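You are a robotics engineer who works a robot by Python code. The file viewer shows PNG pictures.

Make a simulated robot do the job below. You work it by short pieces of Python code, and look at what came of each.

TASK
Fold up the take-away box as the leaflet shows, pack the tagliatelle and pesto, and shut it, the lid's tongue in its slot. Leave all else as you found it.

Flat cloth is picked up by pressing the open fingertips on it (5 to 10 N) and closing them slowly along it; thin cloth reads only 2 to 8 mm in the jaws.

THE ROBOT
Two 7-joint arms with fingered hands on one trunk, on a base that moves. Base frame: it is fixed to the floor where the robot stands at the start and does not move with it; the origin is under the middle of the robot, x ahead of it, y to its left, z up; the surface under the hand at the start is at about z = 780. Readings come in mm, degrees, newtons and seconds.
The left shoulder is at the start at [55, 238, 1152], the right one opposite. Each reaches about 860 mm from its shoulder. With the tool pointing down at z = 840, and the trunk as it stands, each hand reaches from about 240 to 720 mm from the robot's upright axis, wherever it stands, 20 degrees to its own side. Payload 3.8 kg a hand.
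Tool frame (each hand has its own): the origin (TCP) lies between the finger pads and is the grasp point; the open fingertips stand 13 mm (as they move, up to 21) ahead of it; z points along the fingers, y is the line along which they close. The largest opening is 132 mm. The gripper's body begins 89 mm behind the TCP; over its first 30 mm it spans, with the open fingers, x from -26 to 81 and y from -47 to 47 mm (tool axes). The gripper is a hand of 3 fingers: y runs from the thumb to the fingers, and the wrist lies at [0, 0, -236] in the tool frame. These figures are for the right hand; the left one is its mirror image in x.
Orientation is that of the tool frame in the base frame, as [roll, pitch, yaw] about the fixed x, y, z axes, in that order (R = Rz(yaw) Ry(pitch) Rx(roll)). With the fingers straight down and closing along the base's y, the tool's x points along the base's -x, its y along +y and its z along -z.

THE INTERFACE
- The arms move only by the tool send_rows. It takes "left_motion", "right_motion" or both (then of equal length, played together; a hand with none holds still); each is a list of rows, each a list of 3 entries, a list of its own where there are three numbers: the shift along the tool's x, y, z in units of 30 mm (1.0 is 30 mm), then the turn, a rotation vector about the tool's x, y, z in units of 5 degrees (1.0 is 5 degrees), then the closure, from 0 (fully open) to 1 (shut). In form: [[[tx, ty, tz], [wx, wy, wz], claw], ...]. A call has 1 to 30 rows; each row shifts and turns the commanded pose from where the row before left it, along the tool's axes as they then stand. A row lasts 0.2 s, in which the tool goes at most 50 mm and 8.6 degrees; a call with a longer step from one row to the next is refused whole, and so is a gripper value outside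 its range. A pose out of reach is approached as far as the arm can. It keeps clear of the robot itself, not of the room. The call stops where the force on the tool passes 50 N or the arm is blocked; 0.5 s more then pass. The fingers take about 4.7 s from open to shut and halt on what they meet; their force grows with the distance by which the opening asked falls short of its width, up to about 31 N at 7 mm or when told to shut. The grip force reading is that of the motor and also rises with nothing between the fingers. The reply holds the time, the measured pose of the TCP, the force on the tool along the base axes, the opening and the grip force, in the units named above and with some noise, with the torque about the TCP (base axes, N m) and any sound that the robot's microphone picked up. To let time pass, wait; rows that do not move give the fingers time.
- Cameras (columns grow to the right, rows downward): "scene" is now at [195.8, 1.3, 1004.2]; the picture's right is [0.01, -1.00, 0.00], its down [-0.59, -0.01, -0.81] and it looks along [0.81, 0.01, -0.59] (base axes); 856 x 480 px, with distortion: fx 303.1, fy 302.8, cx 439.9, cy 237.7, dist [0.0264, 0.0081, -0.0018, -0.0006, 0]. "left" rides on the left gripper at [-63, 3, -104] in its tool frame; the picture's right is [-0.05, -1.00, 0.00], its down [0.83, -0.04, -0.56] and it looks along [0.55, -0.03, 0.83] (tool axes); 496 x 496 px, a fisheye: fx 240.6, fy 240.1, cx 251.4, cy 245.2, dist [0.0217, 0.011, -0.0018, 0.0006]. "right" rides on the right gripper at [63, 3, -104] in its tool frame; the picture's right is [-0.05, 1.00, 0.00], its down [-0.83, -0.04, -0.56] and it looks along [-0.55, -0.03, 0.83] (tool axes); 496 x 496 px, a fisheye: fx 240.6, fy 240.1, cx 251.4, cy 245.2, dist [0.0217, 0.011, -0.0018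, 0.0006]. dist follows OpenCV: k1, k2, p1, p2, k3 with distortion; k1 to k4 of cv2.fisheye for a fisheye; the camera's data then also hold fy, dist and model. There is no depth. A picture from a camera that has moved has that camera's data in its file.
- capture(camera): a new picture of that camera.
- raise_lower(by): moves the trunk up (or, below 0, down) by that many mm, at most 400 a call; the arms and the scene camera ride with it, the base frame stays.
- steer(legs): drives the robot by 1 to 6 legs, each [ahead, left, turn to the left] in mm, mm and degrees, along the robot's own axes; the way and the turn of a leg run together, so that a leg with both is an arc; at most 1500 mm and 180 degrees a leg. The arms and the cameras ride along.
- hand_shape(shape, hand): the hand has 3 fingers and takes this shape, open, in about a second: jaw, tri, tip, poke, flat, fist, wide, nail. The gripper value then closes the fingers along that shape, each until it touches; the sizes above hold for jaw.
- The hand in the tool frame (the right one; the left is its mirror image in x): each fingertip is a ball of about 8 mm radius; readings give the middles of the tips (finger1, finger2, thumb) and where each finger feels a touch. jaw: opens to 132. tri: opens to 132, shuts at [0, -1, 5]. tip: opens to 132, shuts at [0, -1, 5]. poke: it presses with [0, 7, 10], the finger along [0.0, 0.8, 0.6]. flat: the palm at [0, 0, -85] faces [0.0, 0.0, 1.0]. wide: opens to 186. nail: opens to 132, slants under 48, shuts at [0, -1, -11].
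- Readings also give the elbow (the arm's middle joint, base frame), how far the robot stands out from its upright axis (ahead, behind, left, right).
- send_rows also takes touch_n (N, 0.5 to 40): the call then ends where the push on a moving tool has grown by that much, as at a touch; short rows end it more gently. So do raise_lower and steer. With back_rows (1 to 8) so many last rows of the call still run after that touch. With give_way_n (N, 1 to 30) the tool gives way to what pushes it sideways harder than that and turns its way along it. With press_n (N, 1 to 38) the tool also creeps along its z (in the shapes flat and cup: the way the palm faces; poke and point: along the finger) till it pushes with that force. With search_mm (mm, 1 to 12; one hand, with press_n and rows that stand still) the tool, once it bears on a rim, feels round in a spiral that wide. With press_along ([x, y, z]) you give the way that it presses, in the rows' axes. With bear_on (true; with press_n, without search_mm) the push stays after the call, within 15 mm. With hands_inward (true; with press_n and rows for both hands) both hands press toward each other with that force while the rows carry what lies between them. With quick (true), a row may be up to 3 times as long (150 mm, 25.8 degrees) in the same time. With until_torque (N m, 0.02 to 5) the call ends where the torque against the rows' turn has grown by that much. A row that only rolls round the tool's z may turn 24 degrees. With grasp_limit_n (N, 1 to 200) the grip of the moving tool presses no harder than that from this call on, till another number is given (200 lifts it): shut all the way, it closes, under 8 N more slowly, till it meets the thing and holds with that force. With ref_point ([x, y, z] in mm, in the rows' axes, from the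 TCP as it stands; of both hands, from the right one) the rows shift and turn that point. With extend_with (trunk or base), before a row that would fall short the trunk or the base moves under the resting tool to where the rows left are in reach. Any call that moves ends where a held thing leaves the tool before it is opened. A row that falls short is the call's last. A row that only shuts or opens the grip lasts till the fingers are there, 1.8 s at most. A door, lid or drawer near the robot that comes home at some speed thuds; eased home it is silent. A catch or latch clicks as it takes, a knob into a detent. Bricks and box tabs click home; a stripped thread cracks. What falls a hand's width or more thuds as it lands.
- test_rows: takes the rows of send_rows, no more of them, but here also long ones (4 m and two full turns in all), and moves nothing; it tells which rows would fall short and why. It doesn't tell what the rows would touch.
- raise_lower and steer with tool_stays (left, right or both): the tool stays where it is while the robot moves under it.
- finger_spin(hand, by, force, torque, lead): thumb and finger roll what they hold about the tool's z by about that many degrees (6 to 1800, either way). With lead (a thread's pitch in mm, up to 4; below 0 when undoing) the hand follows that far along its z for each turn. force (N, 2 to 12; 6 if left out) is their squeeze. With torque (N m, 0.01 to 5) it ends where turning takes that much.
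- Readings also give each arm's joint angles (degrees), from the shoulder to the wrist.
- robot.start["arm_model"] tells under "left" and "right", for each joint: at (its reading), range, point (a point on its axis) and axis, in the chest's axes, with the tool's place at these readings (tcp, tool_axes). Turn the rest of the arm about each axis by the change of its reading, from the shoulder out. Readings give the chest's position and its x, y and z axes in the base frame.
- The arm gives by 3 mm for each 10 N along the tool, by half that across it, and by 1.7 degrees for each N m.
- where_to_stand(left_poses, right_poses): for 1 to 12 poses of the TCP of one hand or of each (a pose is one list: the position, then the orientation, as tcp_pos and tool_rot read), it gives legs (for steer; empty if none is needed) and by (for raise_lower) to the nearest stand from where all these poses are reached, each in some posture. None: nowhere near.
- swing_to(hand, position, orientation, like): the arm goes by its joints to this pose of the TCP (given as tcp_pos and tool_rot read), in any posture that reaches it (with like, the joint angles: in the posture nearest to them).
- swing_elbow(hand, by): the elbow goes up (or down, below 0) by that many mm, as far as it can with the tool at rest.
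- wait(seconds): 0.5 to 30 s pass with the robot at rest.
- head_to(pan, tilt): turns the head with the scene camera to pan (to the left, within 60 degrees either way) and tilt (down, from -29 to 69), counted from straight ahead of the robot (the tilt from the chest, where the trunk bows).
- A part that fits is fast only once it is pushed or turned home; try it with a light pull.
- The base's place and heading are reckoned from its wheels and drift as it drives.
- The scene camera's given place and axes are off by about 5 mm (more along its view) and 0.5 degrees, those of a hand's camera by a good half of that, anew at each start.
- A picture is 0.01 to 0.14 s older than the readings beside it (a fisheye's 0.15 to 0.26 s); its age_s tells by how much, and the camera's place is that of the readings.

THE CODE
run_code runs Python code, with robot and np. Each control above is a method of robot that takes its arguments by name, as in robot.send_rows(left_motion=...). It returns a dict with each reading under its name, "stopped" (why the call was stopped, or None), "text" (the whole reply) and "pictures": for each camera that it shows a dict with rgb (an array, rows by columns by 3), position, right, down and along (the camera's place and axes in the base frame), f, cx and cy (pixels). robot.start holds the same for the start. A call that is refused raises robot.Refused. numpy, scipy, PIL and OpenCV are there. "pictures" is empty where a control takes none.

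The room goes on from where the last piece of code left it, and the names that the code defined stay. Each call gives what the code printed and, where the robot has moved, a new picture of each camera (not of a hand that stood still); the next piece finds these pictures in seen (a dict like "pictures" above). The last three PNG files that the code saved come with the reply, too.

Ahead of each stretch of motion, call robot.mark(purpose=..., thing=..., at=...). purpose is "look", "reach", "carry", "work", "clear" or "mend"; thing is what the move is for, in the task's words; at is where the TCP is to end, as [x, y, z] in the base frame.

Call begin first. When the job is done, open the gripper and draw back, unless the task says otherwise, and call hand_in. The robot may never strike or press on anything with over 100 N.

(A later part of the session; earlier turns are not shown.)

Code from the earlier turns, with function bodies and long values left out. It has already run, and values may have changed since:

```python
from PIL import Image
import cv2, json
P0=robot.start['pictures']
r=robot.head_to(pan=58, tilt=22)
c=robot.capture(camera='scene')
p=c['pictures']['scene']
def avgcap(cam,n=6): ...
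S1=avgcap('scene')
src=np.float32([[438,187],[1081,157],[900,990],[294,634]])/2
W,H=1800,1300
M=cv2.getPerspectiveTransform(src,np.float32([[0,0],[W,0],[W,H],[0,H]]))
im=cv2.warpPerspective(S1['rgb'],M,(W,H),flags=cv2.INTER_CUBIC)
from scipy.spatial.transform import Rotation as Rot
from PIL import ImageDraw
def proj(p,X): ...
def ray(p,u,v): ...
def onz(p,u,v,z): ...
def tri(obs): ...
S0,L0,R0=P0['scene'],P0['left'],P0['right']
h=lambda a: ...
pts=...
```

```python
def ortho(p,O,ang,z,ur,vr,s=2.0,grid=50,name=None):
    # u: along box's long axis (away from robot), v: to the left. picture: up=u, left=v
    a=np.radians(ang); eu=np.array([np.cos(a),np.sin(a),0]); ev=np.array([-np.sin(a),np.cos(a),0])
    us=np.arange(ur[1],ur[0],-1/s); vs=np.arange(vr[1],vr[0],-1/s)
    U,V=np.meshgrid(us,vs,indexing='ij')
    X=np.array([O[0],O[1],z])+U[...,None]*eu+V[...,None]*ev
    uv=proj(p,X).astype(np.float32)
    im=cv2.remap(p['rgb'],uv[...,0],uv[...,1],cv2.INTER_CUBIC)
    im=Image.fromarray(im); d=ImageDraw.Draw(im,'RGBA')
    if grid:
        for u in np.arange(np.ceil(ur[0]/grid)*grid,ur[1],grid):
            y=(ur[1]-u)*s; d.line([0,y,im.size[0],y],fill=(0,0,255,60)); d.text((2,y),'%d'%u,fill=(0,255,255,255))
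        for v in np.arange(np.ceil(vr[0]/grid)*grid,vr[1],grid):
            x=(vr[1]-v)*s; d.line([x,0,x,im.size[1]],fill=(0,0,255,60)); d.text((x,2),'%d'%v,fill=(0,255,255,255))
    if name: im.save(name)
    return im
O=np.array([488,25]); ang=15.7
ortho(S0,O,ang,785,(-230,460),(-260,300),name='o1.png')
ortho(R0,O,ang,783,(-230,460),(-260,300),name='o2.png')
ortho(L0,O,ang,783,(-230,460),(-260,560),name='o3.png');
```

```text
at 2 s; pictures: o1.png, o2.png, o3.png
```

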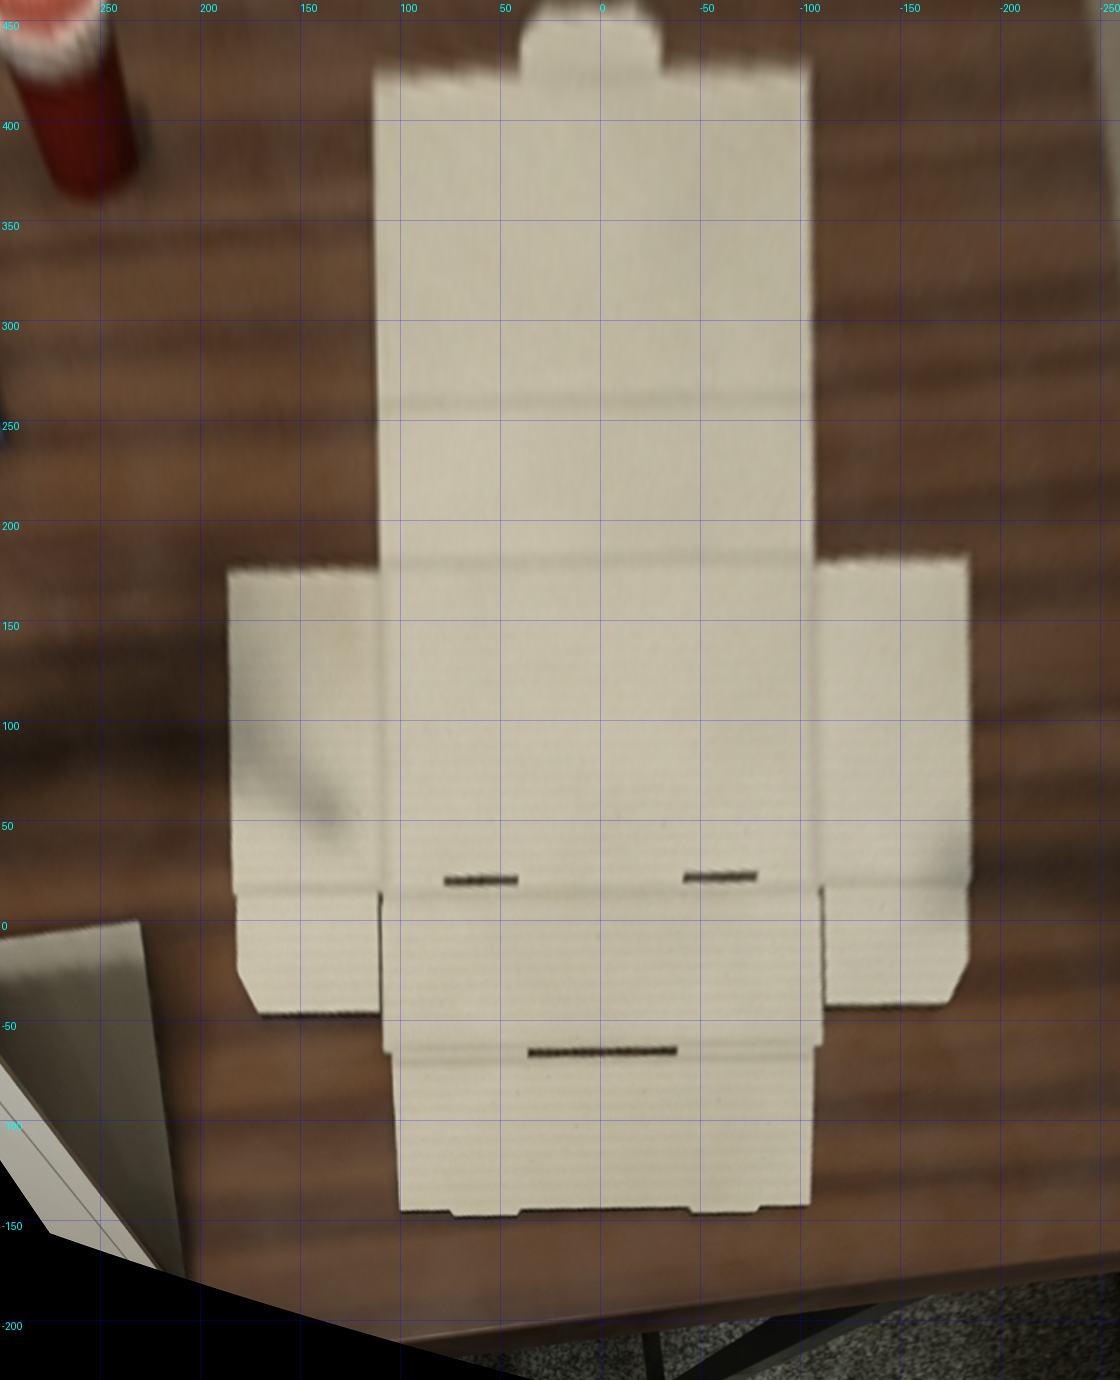

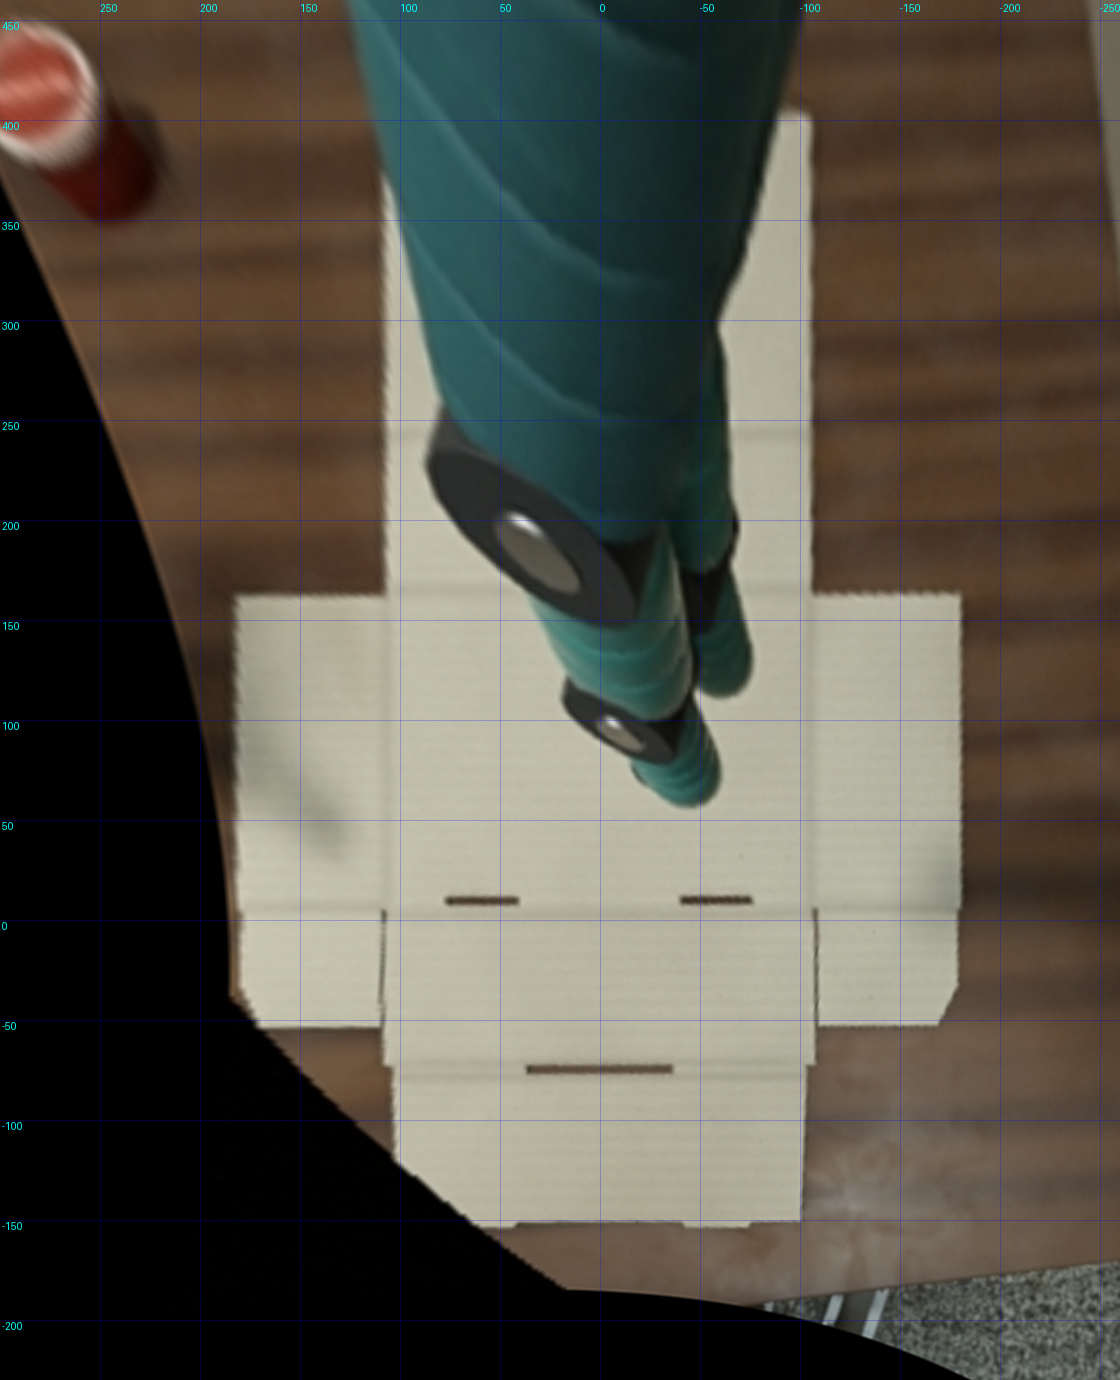

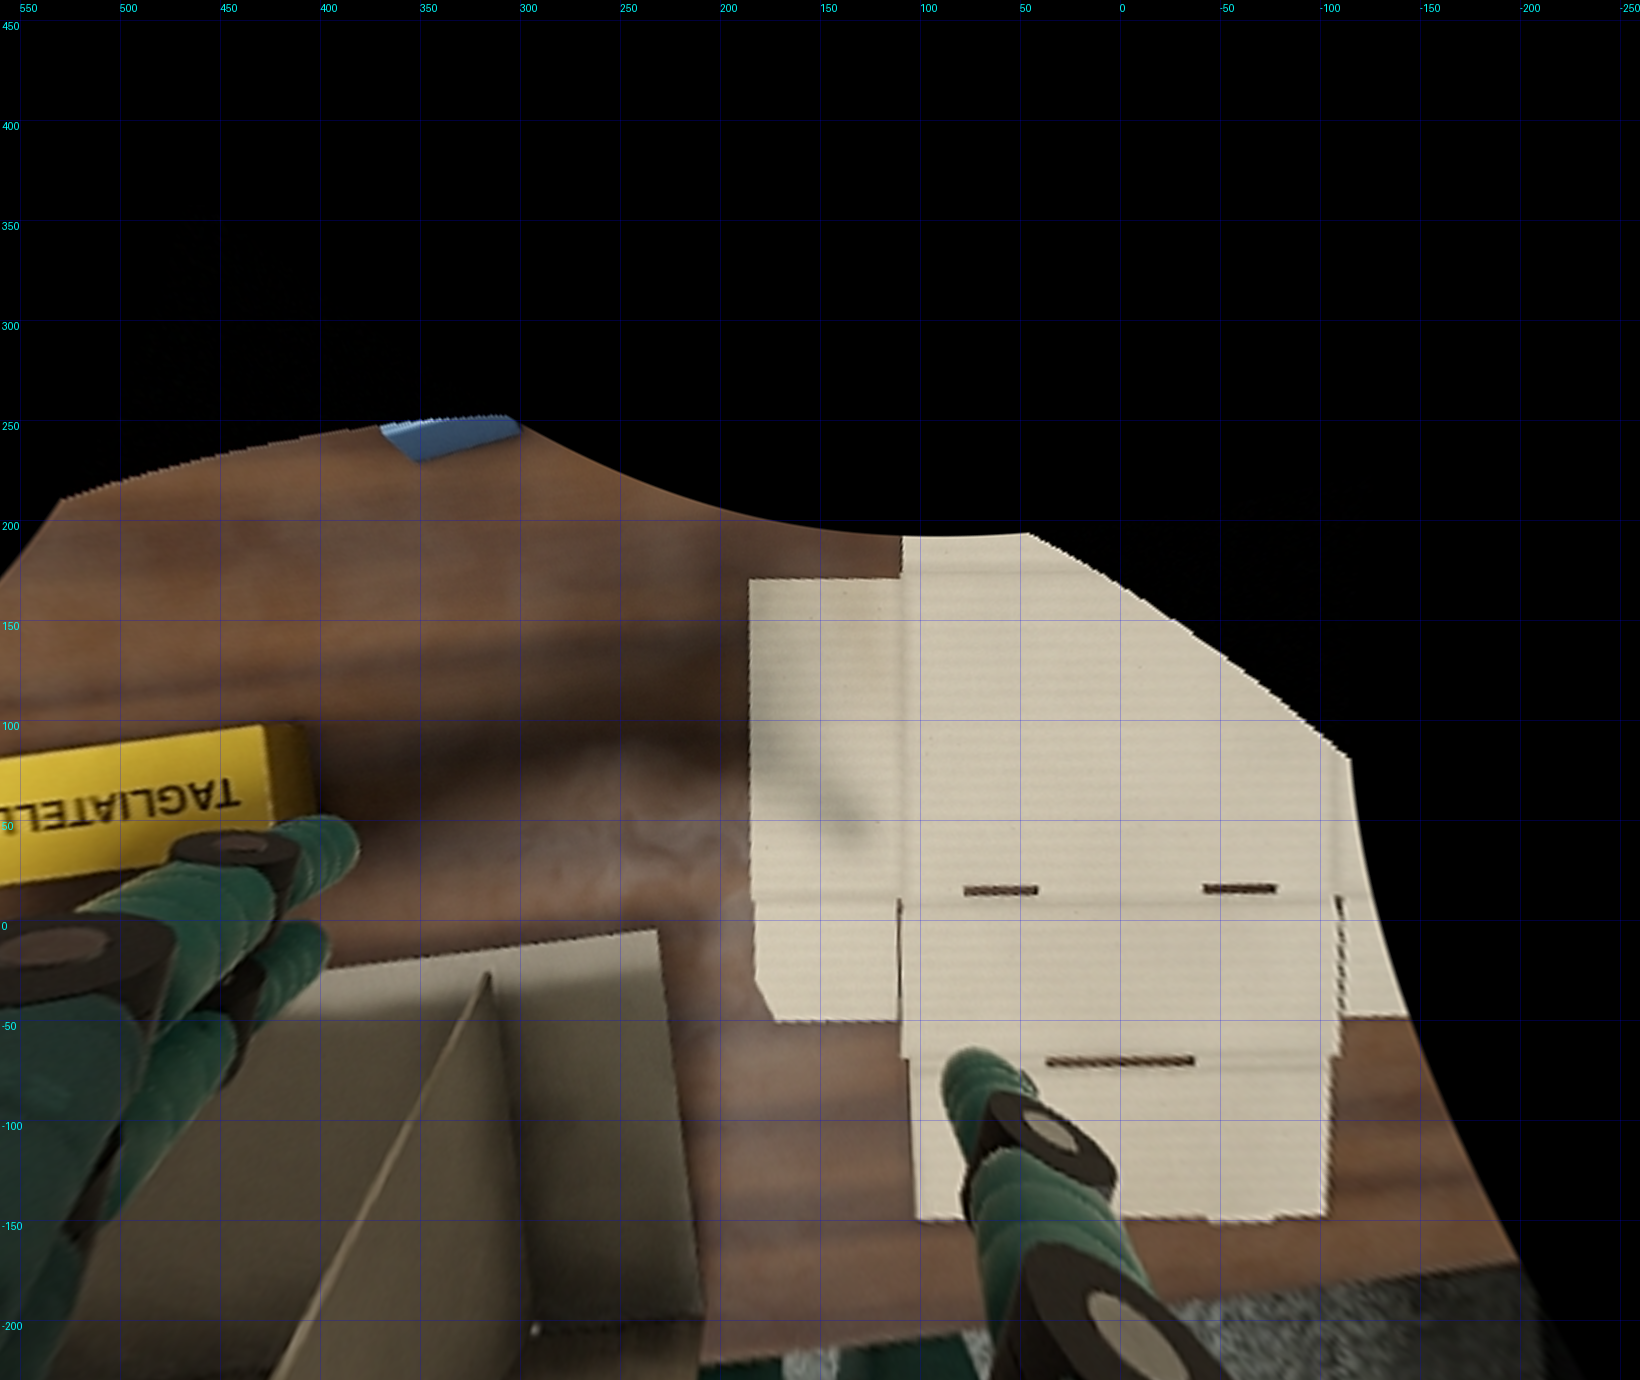

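```python
def crop(p,x0,y0,x1,y1,s,name,gamma=1.0):
    a=p['rgb'][y0:y1,x0:x1]
    if gamma!=1: a=(255*(a/255.)**gamma).astype(np.uint8)
    im=Image.fromarray(a).resize((int((x1-x0)*s),int((y1-y0)*s)),Image.BICUBIC)
    if name: im.save(name)
    return im
crop(S1,540,270,720,470,6,'a.png',0.7)
crop(S1,580,140,680,250,9,'b.png',0.7)
crop(S0,240,210,590,390,5,'c.png',0.7);
L0=avgcap('left'); R0=avgcap('right')
```

```text
at 2 s; pictures: a.png, b.png, c.png
```

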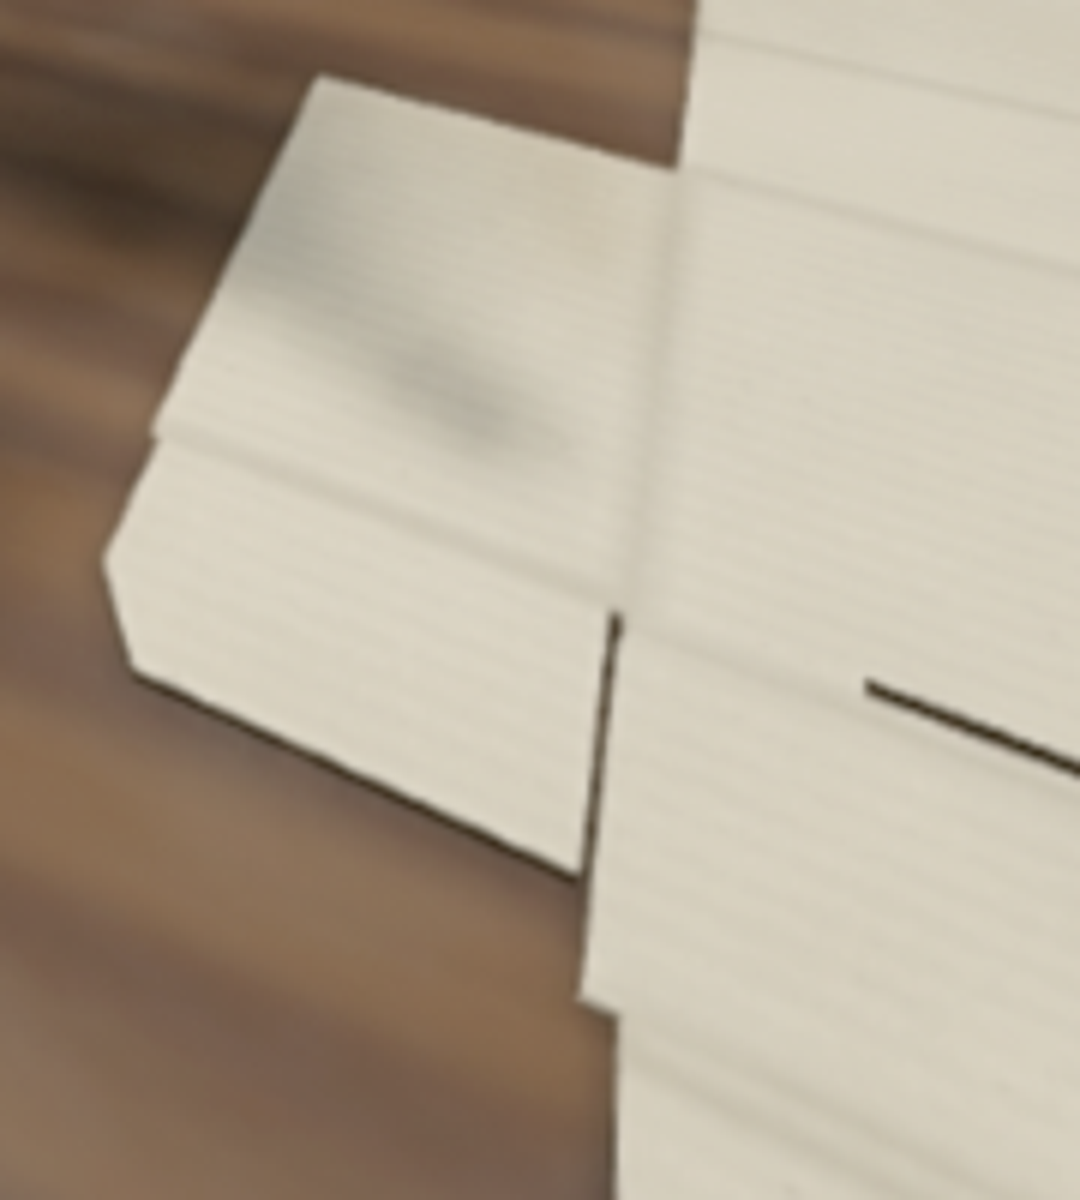

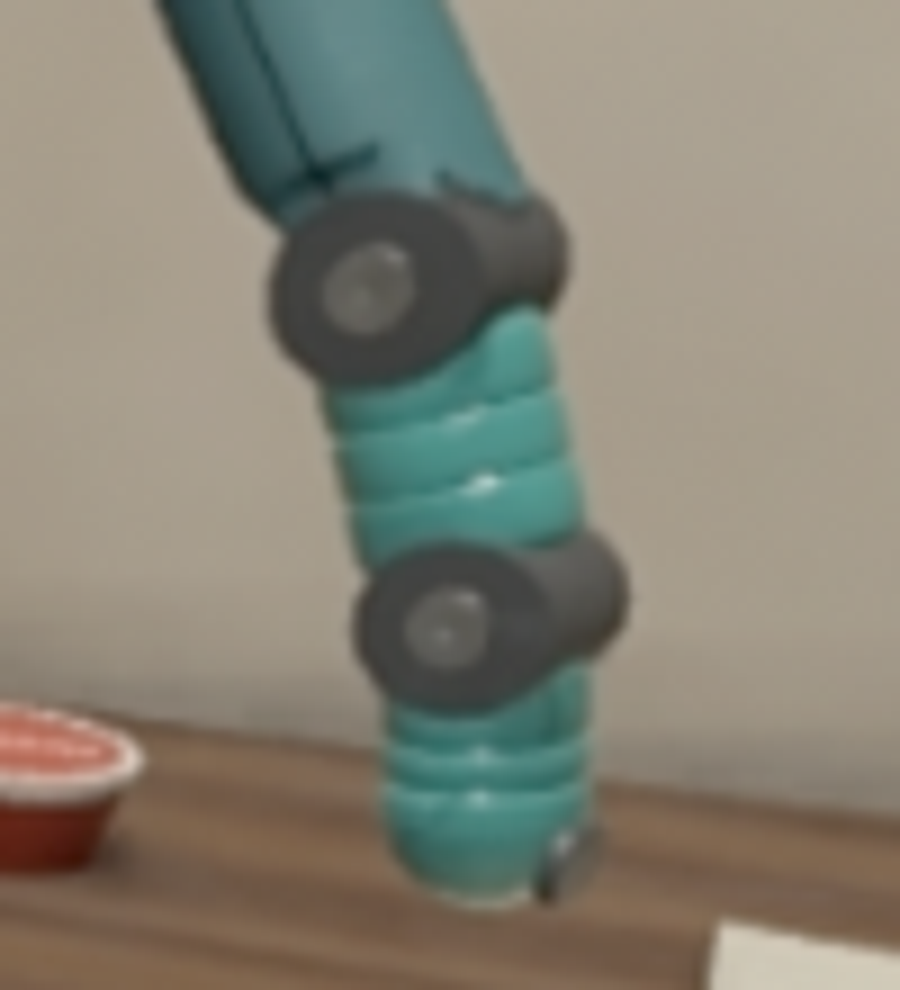

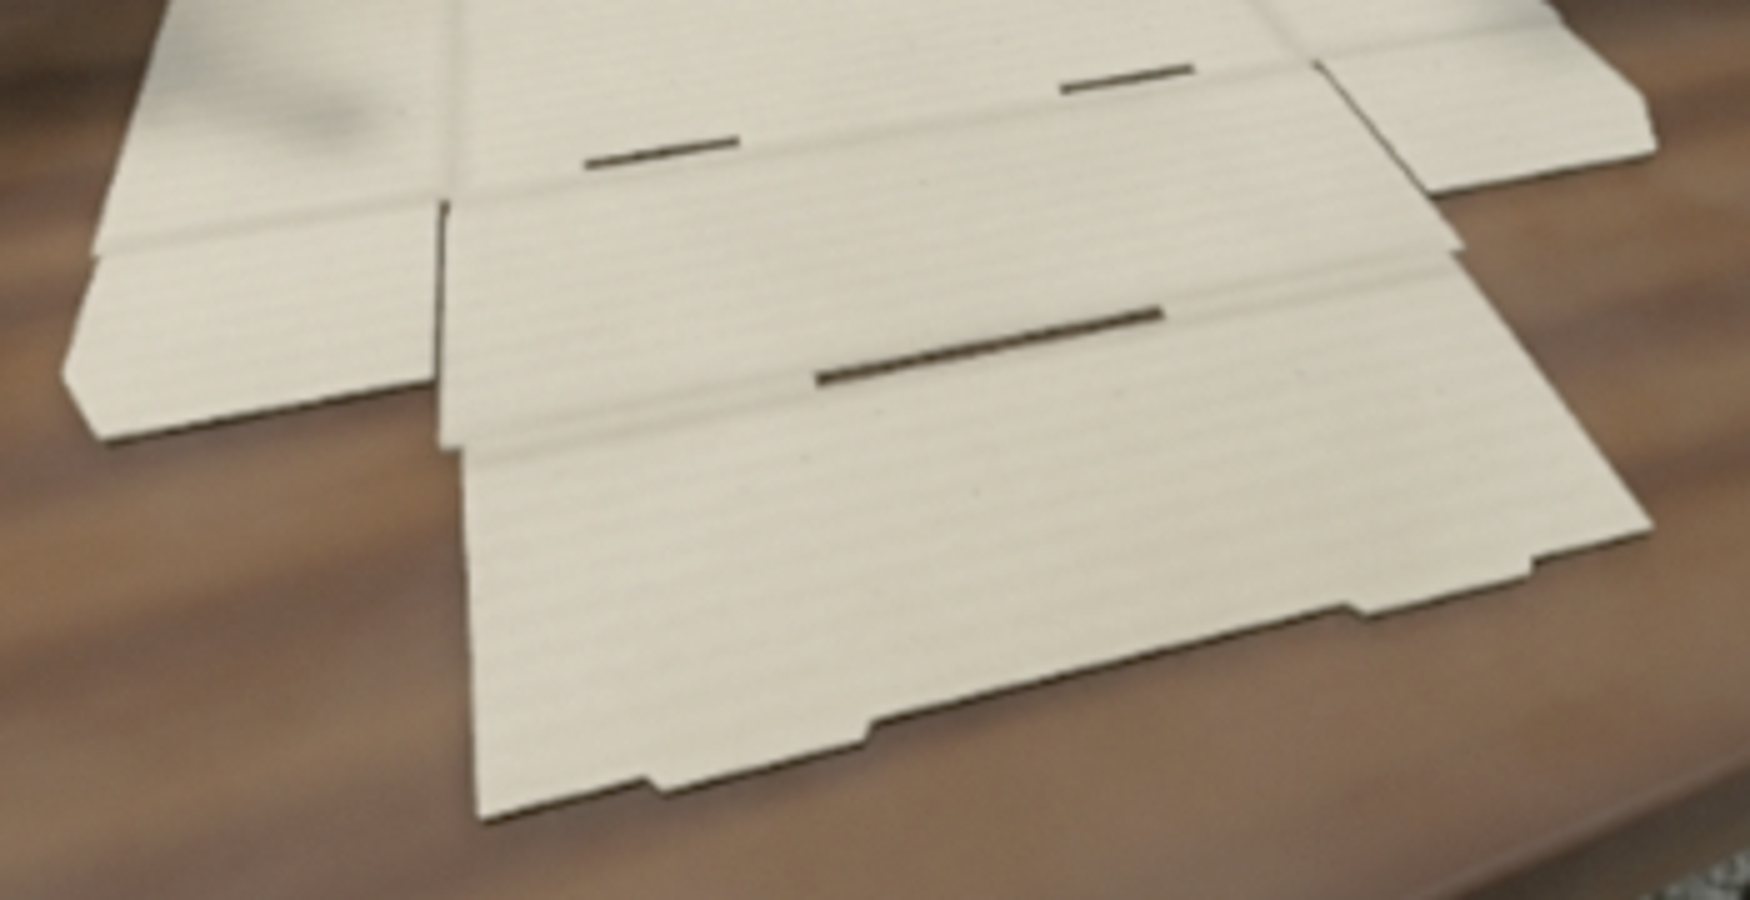

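```python
robot.mark(purpose="look", thing="take-away box", at=[464,244,926])
r=robot.head_to(pan=5, tilt=30)
S2=avgcap('scene')
print(r['head pan, tilt'],{a:(b if a!='rgb' else b.shape) for a,b in S2.items()})
Image.fromarray(S2['rgb']).resize((1712,960),Image.LANCZOS).save('s2.png')
# leaflet
BL=onz(S1,h(294),h(634),781); print('BL',BL)
BR=onz(L0,h(581),h(624),783); print('BR',BR)
print('foot back R',onz(L0,h(498),h(405),783),onz(S0,h(408),h(555),783),'foot back L',onz(L0,h(79),h(567),783))
e=(BL-BR); e[2]=0; e/=np.linalg.norm(e); print(e,np.degrees(np.arctan2(-e[0],e[1])))
def onplane(p,u,v,X0,n):
    d=ray(p,u,v); return p['position']+d*((np.array(X0)-p['position'])@n)/(d@n)
TR=onplane(S1,h(1081),h(157),BR,e); TL=onplane(S1,h(438),h(187),BL,e); print(TR,TL)
```

```text
[5.1, 30.0] {'position': array([ 198.6,    8.4, 1013.9]), 'right': array([ 0.1, -1. ,  0. ]), 'down': array([-0.5, -0. , -0.9]), 'along': array([ 0.9,  0.1, -0.5]), 'f': 303.1, 'cx': 439.9, 'cy': 237.7, 'fy': 302.8, 'dist': array([ 0.,  0., -0., -0.,  0.]), 'model': 'radial', 'age_s': 0.105, 'rgb': (480, 856, 3)}
BL [ 77.4 572.8 781. ]
BR [240.6 172.4 783. ]
foot back R [420.4 246.1 783. ] [426.3 248.6 783. ] foot back L [253.3 643.3 783. ]
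[-0.4  0.9  0. ] 22.18422958751019
[ 384.5  231.1 1051.9] [ 218.8  630.5 1050.8]
at 3 s; pictures: scene, s2.png
```

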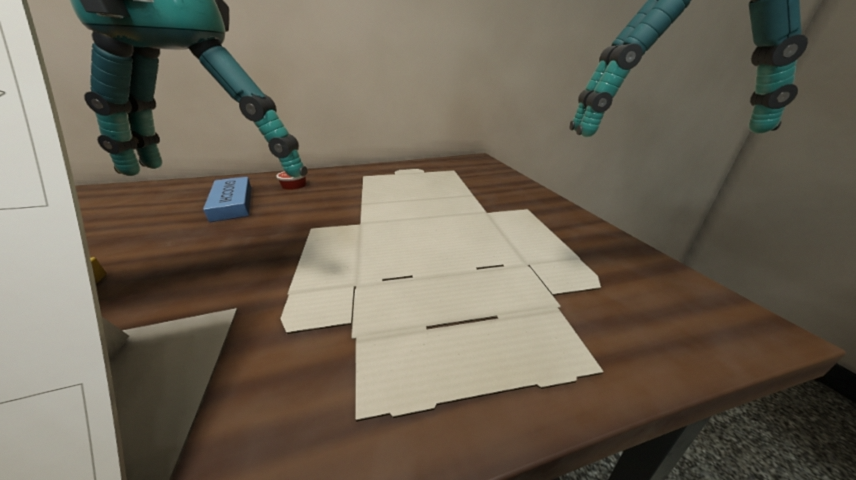

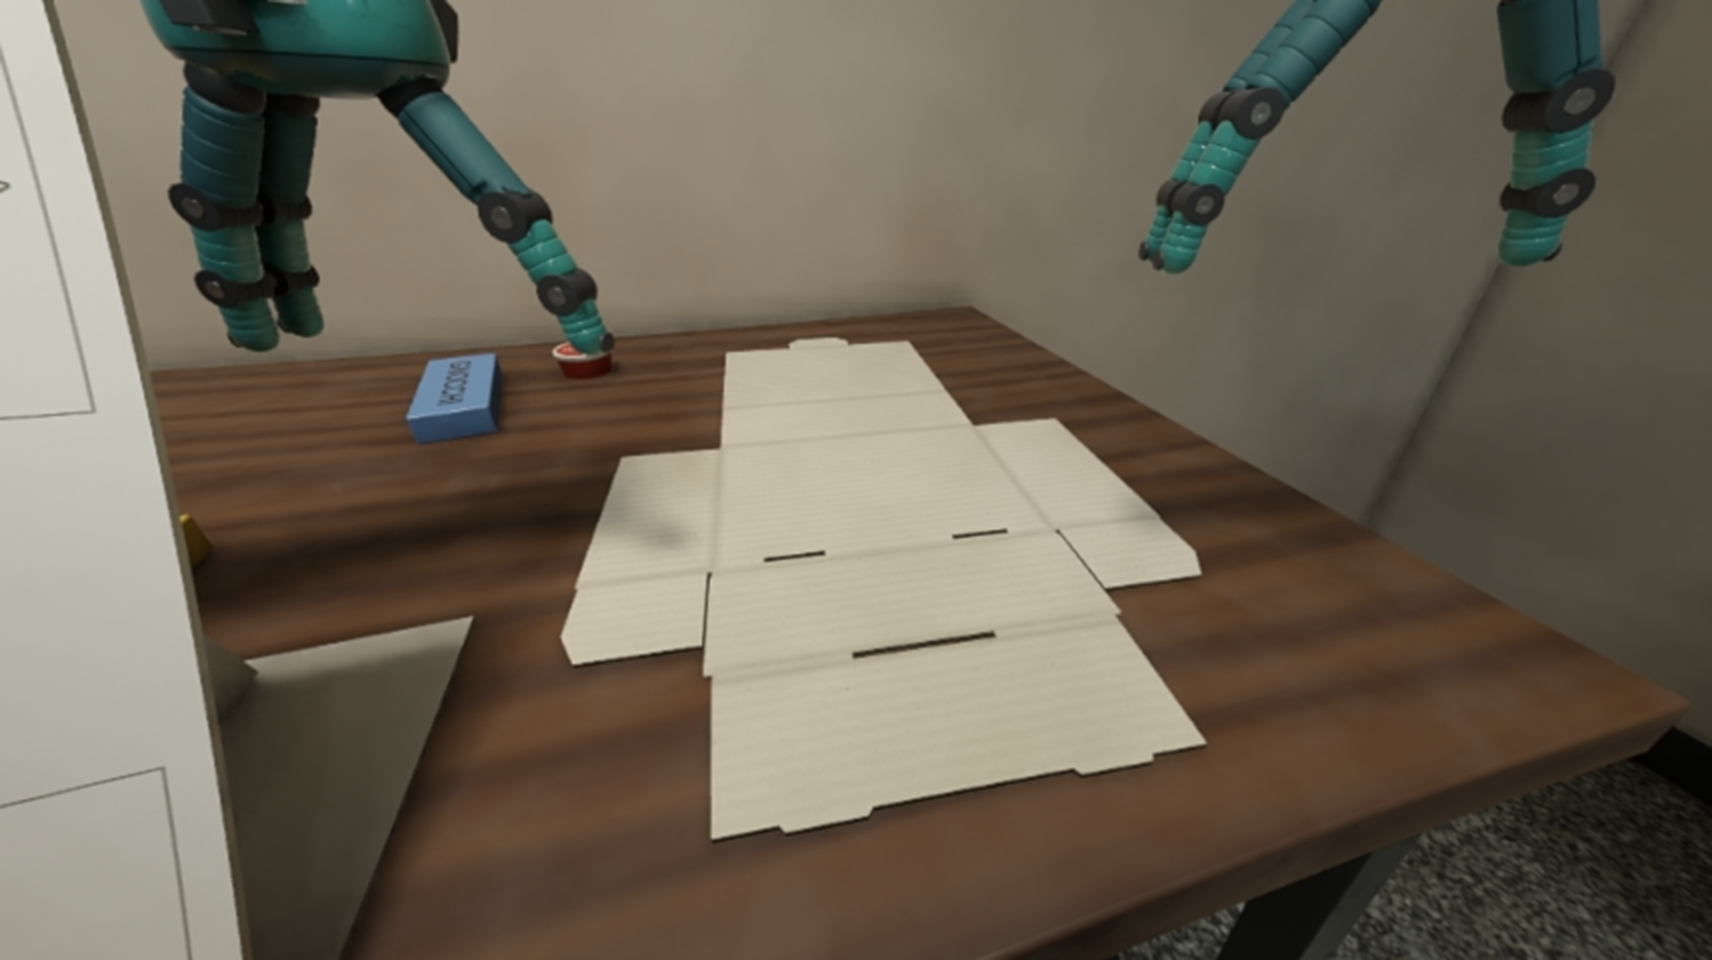

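```python
def Rm(rpy): return Rot.from_euler('xyz',rpy,degrees=True).as_matrix()
def tips(r,hand):
    return np.array(r[hand+'_tcp_pos'])+np.array(r[hand+'_fingertips'])@Rm(r[hand+'_tool_rot']).T
def sph(p,C,rad,n=40):
    d=C-p['position']; D=np.linalg.norm(d); d=d/D
    a=np.cross(d,[0.3,0.2,1]); a/=np.linalg.norm(a); b=np.cross(d,a)
    t=np.linspace(0,2*np.pi,n)
    rr=rad*np.sqrt(1-(rad/D)**2)
    return C-d*rad*rad/D+rr*(np.outer(np.cos(t),a)+np.outer(np.sin(t),b))
def view(p,x0,y0,x1,y1,s,name=None,lines=(),gamma=1.0,col=(255,0,0)):
    x0,y0,x1,y1=[int(v) for v in (x0,y0,x1,y1)]
    x0=max(x0,0);y0=max(y0,0);x1=min(x1,p['rgb'].shape[1]);y1=min(y1,p['rgb'].shape[0])
    im=crop(p,x0,y0,x1,y1,s,None,gamma); d=ImageDraw.Draw(im)
    for L in lines:
        uv=proj(p,np.array(L)); ok=uv[:,0]>-5000
        q=[((a-x0+0.5)*s,(b-y0+0.5)*s) for a,b in uv[ok]]
        if len(q)>1: d.line(q,fill=col)
    if name: im.save(name)
    return im
def tile(ims,nx,name):
    w=max(i.size[0] for i in ims); hh=max(i.size[1] for i in ims); ny=(len(ims)+nx-1)//nx
    T=Image.new('RGB',(w*nx,hh*ny))
    for k,i in enumerate(ims): T.paste(i,((k%nx)*w,(k//nx)*hh))
    T.save(name)
st=r; st0=r
ims=[]
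for p,hands in [(S2,['left','right']),(L0,['left']),(R0,['right'])]:
    for hd in hands:
        T=tips(st,hd)
        for C in T:
            u,v=proj(p,C)
            ims.append(view(p,u-30,v-30,u+30,v+30,7,lines=[sph(p,C,8)],gamma=0.7))
tile(ims,3,'a.png')
```

```text
at 3 s; pictures: a.png
```

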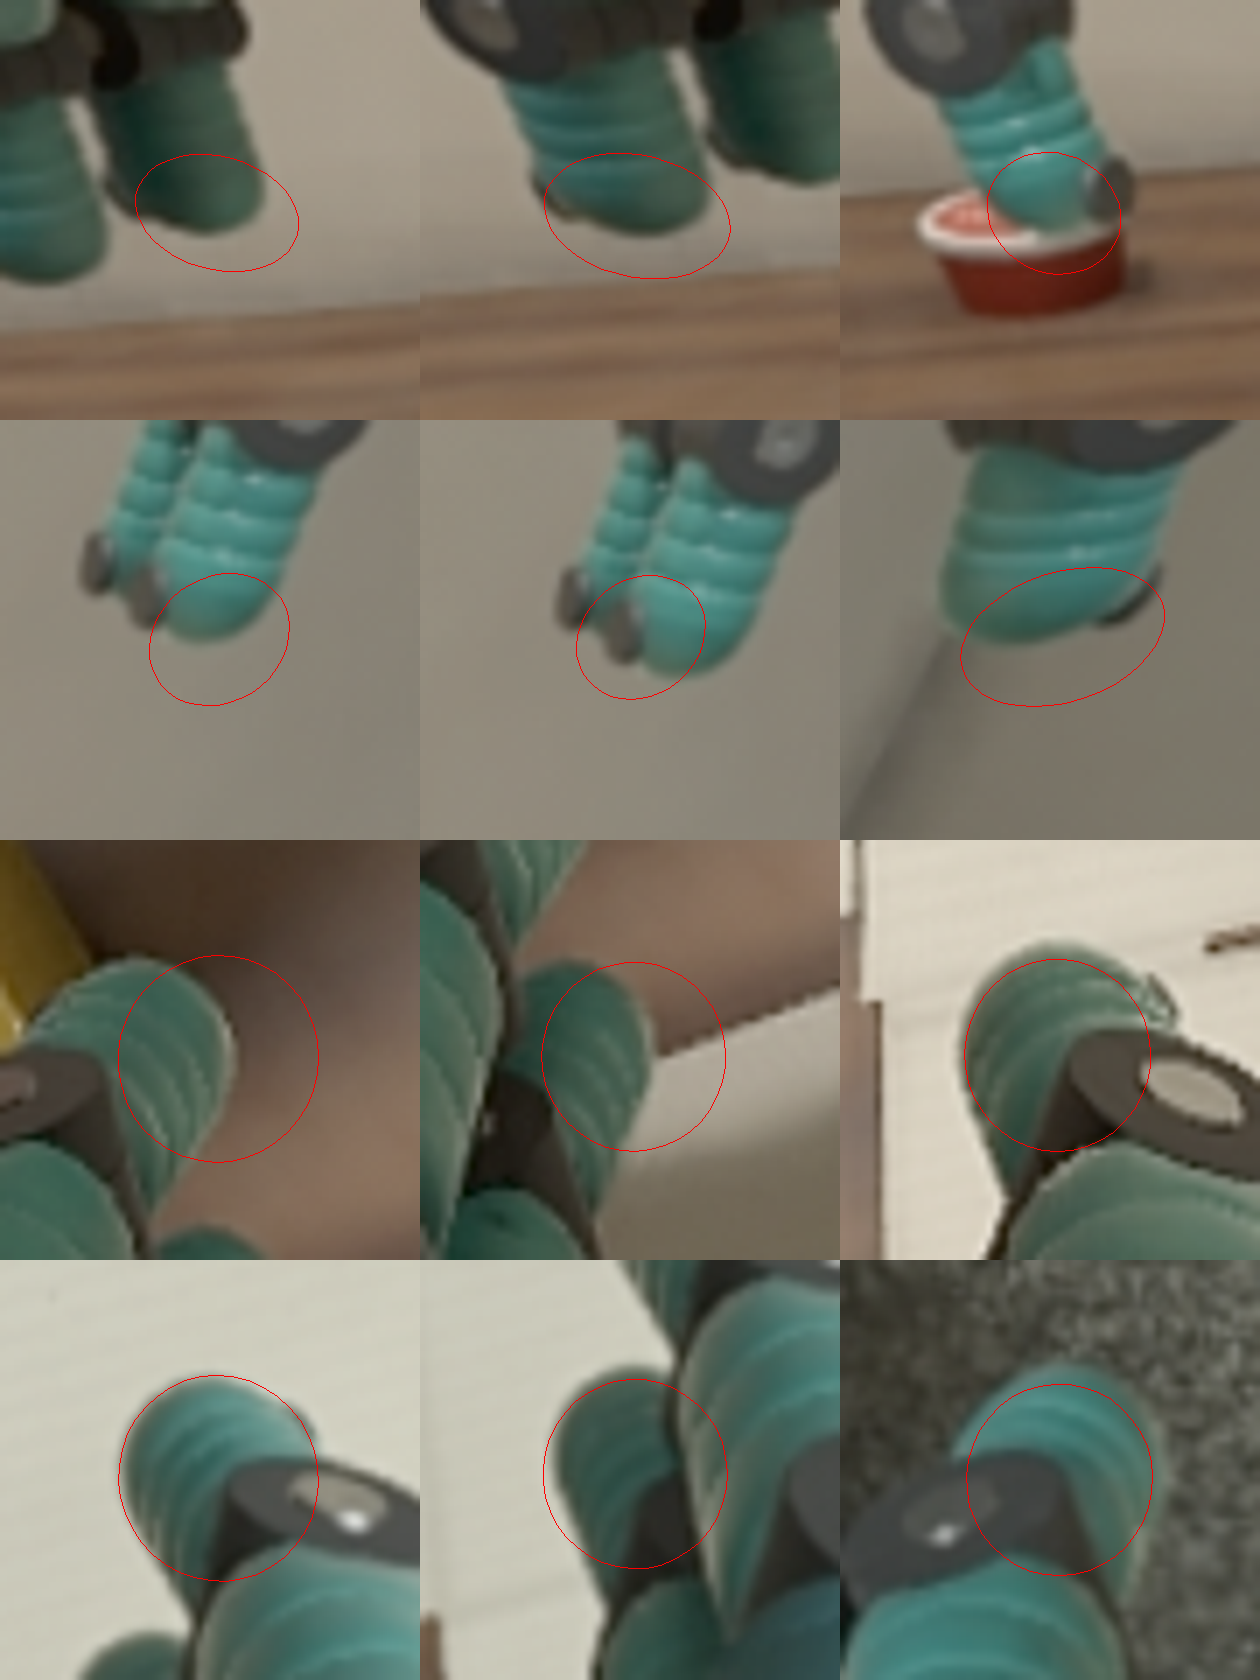

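```python
from scipy.optimize import least_squares
from scipy.ndimage import map_coordinates
sil={0:[(262,185),(250,215),(210,234),(175,225)],1:[(708,185),(695,218),(645,235),(600,225)],2:[(975,190),(1000,218),(1040,231),(1075,226)],
3:[(280,585),(255,622),(205,642),(170,632)],5:[(941,595),(960,630),(1010,643),(1060,635),(1095,622)],
6:[(80,975),(135,957),(190,978),(222,1015),(233,1050)],7:[(540,968),(575,960),(620,980),(645,1020),(652,1050)],8:[(960,1050),(975,990),(1010,952),(1055,941),(1110,955)],
9:[(125,1480),(145,1415),(210,1380),(265,1393)],10:[(555,1450),(580,1390),(635,1365),(670,1372)],11:[(1000,1390),(1065,1364),(1120,1382),(1155,1425),(1165,1470)]}
tipobs=[];k=0
for p,cam,hands in [(S2,'scene',['left','right']),(L0,'left',['left']),(R0,'right',['right'])]:
    for hd in hands:
        for j,C in enumerate(tips(st,hd)):
            u,v=proj(p,C)
            for a,b in sil.get(k,[]):
                tipobs.append((p,cam,C,j,int(u-30)+(a-(k%3)*420)/7-0.5,int(v-30)+(b-(k//3)*420)/7-0.5))
            k+=1
def corr(p,c):
    A=np.array([p['right'],p['down'],p['along']]).T
    U_,_,V_=np.linalg.svd(A); A=U_@V_
    q=dict(p); q['position']=p['position']+A@c[:3]
    B=A@Rot.from_rotvec(np.radians(c[3:])).as_matrix()
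    q['right'],q['down'],q['along']=B.T; return q
CAL={k:np.zeros(6) for k in ('scene','left','right')}
# edges: (kind, param name, sign, range along, outward dir)
dims=dict(side=182,sideback=162,ear=-57,inner=-154,lidw=107,lidend=405,sl0=3.5,sl1=7.5,ts0=-81,ts1=-77,earw=180,slv0=41,slv1=77,tsv=36.5)
E=[]
for s in (1,-1):
    E+=[('v','side',s,(10,150),s),('u','sideback',1,(s*115,s*175),1),('u','ear',1,(s*118,s*165),-1),('v','lidw',s,(180,390),s),('u','lidend',1,(s*45,s*98),1),('u','inner',1,(s*80,s*97),-1),('v','earw',s,(-30,-8),s)]
E+=[('u','inner',1,(-35,35),-1)]
names=list(dims)
def unpack(x):
    c={'scene':x[0:6],'left':x[6:12],'right':x[12:18]}
    return c,x[18:22],dict(zip(names,x[24:])),x[22:24]
def bw(pose,u,v):
    a=np.radians(pose[2]); u=np.asarray(u,float); v=np.asarray(v,float)
    return np.stack([pose[0]+u*np.cos(a)-v*np.sin(a),pose[1]+u*np.sin(a)+v*np.cos(a),pose[3]+0*u],-1)
def wb(pose,X):
    a=np.radians(pose[2]); d=np.asarray(X)[...,:2]-pose[:2]
    return np.stack([d[...,0]*np.cos(a)+d[...,1]*np.sin(a),-d[...,0]*np.sin(a)+d[...,1]*np.cos(a)],-1)
def camrays(p,uv):
    K=np.array([[p['f'],0,p['cx']],[0,p['fy'],p['cy']],[0,0,1.]])
    pt=np.array(uv,float).reshape(-1,1,2)
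    if p['model']=='fisheye': n=cv2.fisheye.undistortPoints(pt,K,np.array(p['dist'],float))[:,0]
    else: n=cv2.undistortPointsIter(pt,K,np.array(p['dist'],float),None,None,(3,50,1e-9))[:,0]
    d=np.c_[n,np.ones(len(n))]; return d/np.linalg.norm(d,axis=1)[:,None]
def AX(p): return np.array([p['right'],p['down'],p['along']])
x=np.r_[np.zeros(18),495,27,15.7,783,8,8,[dims[n] for n in names]]
views=[(S0,'scene'),(S1,'scene'),(S2,'scene'),(L0,'left'),(R0,'right')]
def findedges(x,w):
    c,pose,dm,_=unpack(x); out=[]
    for p,cam in views:
        q=corr(p,c[cam]); g=p['rgb'].astype(float); ob=[]
        for kind,nm,sg,rng,od in E:
            for t in np.linspace(*rng,8):
                a=np.array([dm[nm]*sg,t]) if kind=='u' else np.array([t,dm[nm]*sg])
                n=np.array([od,0]) if kind=='u' else np.array([0,od]); tt=n[::-1]
                P=proj(q,bw(pose,*a)); N=proj(q,bw(pose,*(a+n)))-P; T=proj(q,bw(pose,*(a+tt)))-P
                if P[0]<12 or P[1]<12 or P[0]>g.shape[1]-12 or P[1]>g.shape[0]-12: continue
                if p['model']=='fisheye' and np.hypot(P[0]-251,P[1]-245)>260: continue
                nn=np.array([-T[1],T[0]]); nn/=np.linalg.norm(nn); nn*=np.sign(nn@N)
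                ss=np.arange(-w-3,w+3.01,0.25); Q=P+ss[:,None]*nn
                pr=np.array([map_coordinates(g[...,i],[Q[:,1],Q[:,0]],order=1) for i in range(3)])
                hi=pr[1,:6].mean(); lo=pr[1,-6:].mean()
                if hi-lo<50 or pr[0,-6:].mean()<lo*1.1 or pr[0,:6].mean()<hi*0.97: continue
                th=(hi+lo)/2; i=np.argmax(pr[1]<th)
                s0=ss[i-1]+0.25*(pr[1,i-1]-th)/(pr[1,i-1]-pr[1,i])
                ob.append((P+s0*nn,kind,nm,sg,abs(nn@N)))
        out.append((p,cam,camrays(p,[o[0] for o in ob]),ob))
    return out
tipr=[camrays(p,[(a,b)])[0] for p,cam,C,j,a,b in tipobs]
def res(x,OB):
    c,pose,dm,rad=unpack(x); R=[]
    for p,cam,rays,ob in OB:
        q=corr(p,c[cam]); d=rays@AX(q); X=q['position']+d*((pose[3]-q['position'][2])/d[:,2])[:,None]; uv=wb(pose,X)
        R+=[((uv[i,0] if o[1]=='u' else uv[i,1])-dm[o[2]]*o[3])*o[4]/0.5 for i,o in enumerate(ob)]
    for (p,cam,C,j,a,b),d in zip(tipobs,tipr):
        q=corr(p,c[cam]); R.append((np.linalg.norm(np.cross(C-q['position'],d@AX(q)))-rad[int(j==2)])/(1.2 if cam=='scene' else 0.6))
    for cam,s1,s2 in [('scene',5,.5),('left',3,.3),('right',3,.3)]: R+=list(c[cam][:3]/s1)+list(c[cam][3:]/s2)
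    R+=list((rad-8)/0.5); R+=[(dm[n]-dims[n])/20 for n in names]
    return np.array(R)
for w in (9,3,2):
    OB=findedges(x,w); sol=least_squares(res,x,args=(OB,),loss='soft_l1'); x=sol.x
    print([len(o[3]) for o in OB],np.sqrt(np.mean(sol.fun**2)))
np.set_printoptions(precision=2,suppress=True)
c,pose,dm,rad=unpack(x); print(c,pose,{k:round(v,1) for k,v in dm.items()},rad)
print(np.sqrt(np.diag(np.linalg.inv(sol.jac.T@sol.jac)))[:24])
CAL={k:v.copy() for k,v in c.items()}; BP=pose.copy()
ortho(corr(S2,CAL['scene']),BP[:2],BP[2],BP[3],(-180,460),(-220,220),name='o1.png')
ortho(corr(R0,CAL['right']),BP[:2],BP[2],BP[3],(-170,30),(-200,130),s=5,grid=10,name='o2.png')
ortho(corr(L0,CAL['left']),BP[:2],BP[2],BP[3],(-100,180),(-60,200),s=5,grid=10,name='o3.png');
```

```text
[120, 57, 120, 51, 63] 0.3572573078479742
[120, 57, 120, 52, 66] 0.31862861172171875
[120, 57, 120, 52, 66] 0.3175836342487775
{'scene': array([-0.51,  6.07,  1.2 , -0.08,  0.27,  0.34]), 'left': array([3.17, 0.3 , 5.68, 0.03, 0.24, 0.16]), 'right': array([-0.38,  0.72, -0.22, -0.3 ,  0.05, -0.02])} [492.19  26.42  15.98 783.1 ] {'side': np.float64(181.4), 'sideback': np.float64(161.5), 'ear': np.float64(-55.6), 'inner': np.float64(-153.6), 'lidw': np.float64(106.7), 'lidend': np.float64(403.7), 'sl0': np.float64(3.5), 'sl1': np.float64(7.5), 'ts0': np.float64(-81.0), 'ts1': np.float64(-77.0), 'earw': np.float64(179.4), 'slv0': np.float64(41.0), 'slv1': np.float64(77.0), 'tsv': np.float64(36.5)} [7.45 8.28]
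[0.35 0.52 0.27 0.05 0.05 0.03 0.67 0.61 0.55 0.16 0.16 0.08 0.45 0.56
 0.56 0.12 0.1  0.06 9.65 2.77 0.05 0.56 0.33 0.32]
at 3 s; pictures: o1.png, o2.png, o3.png
```

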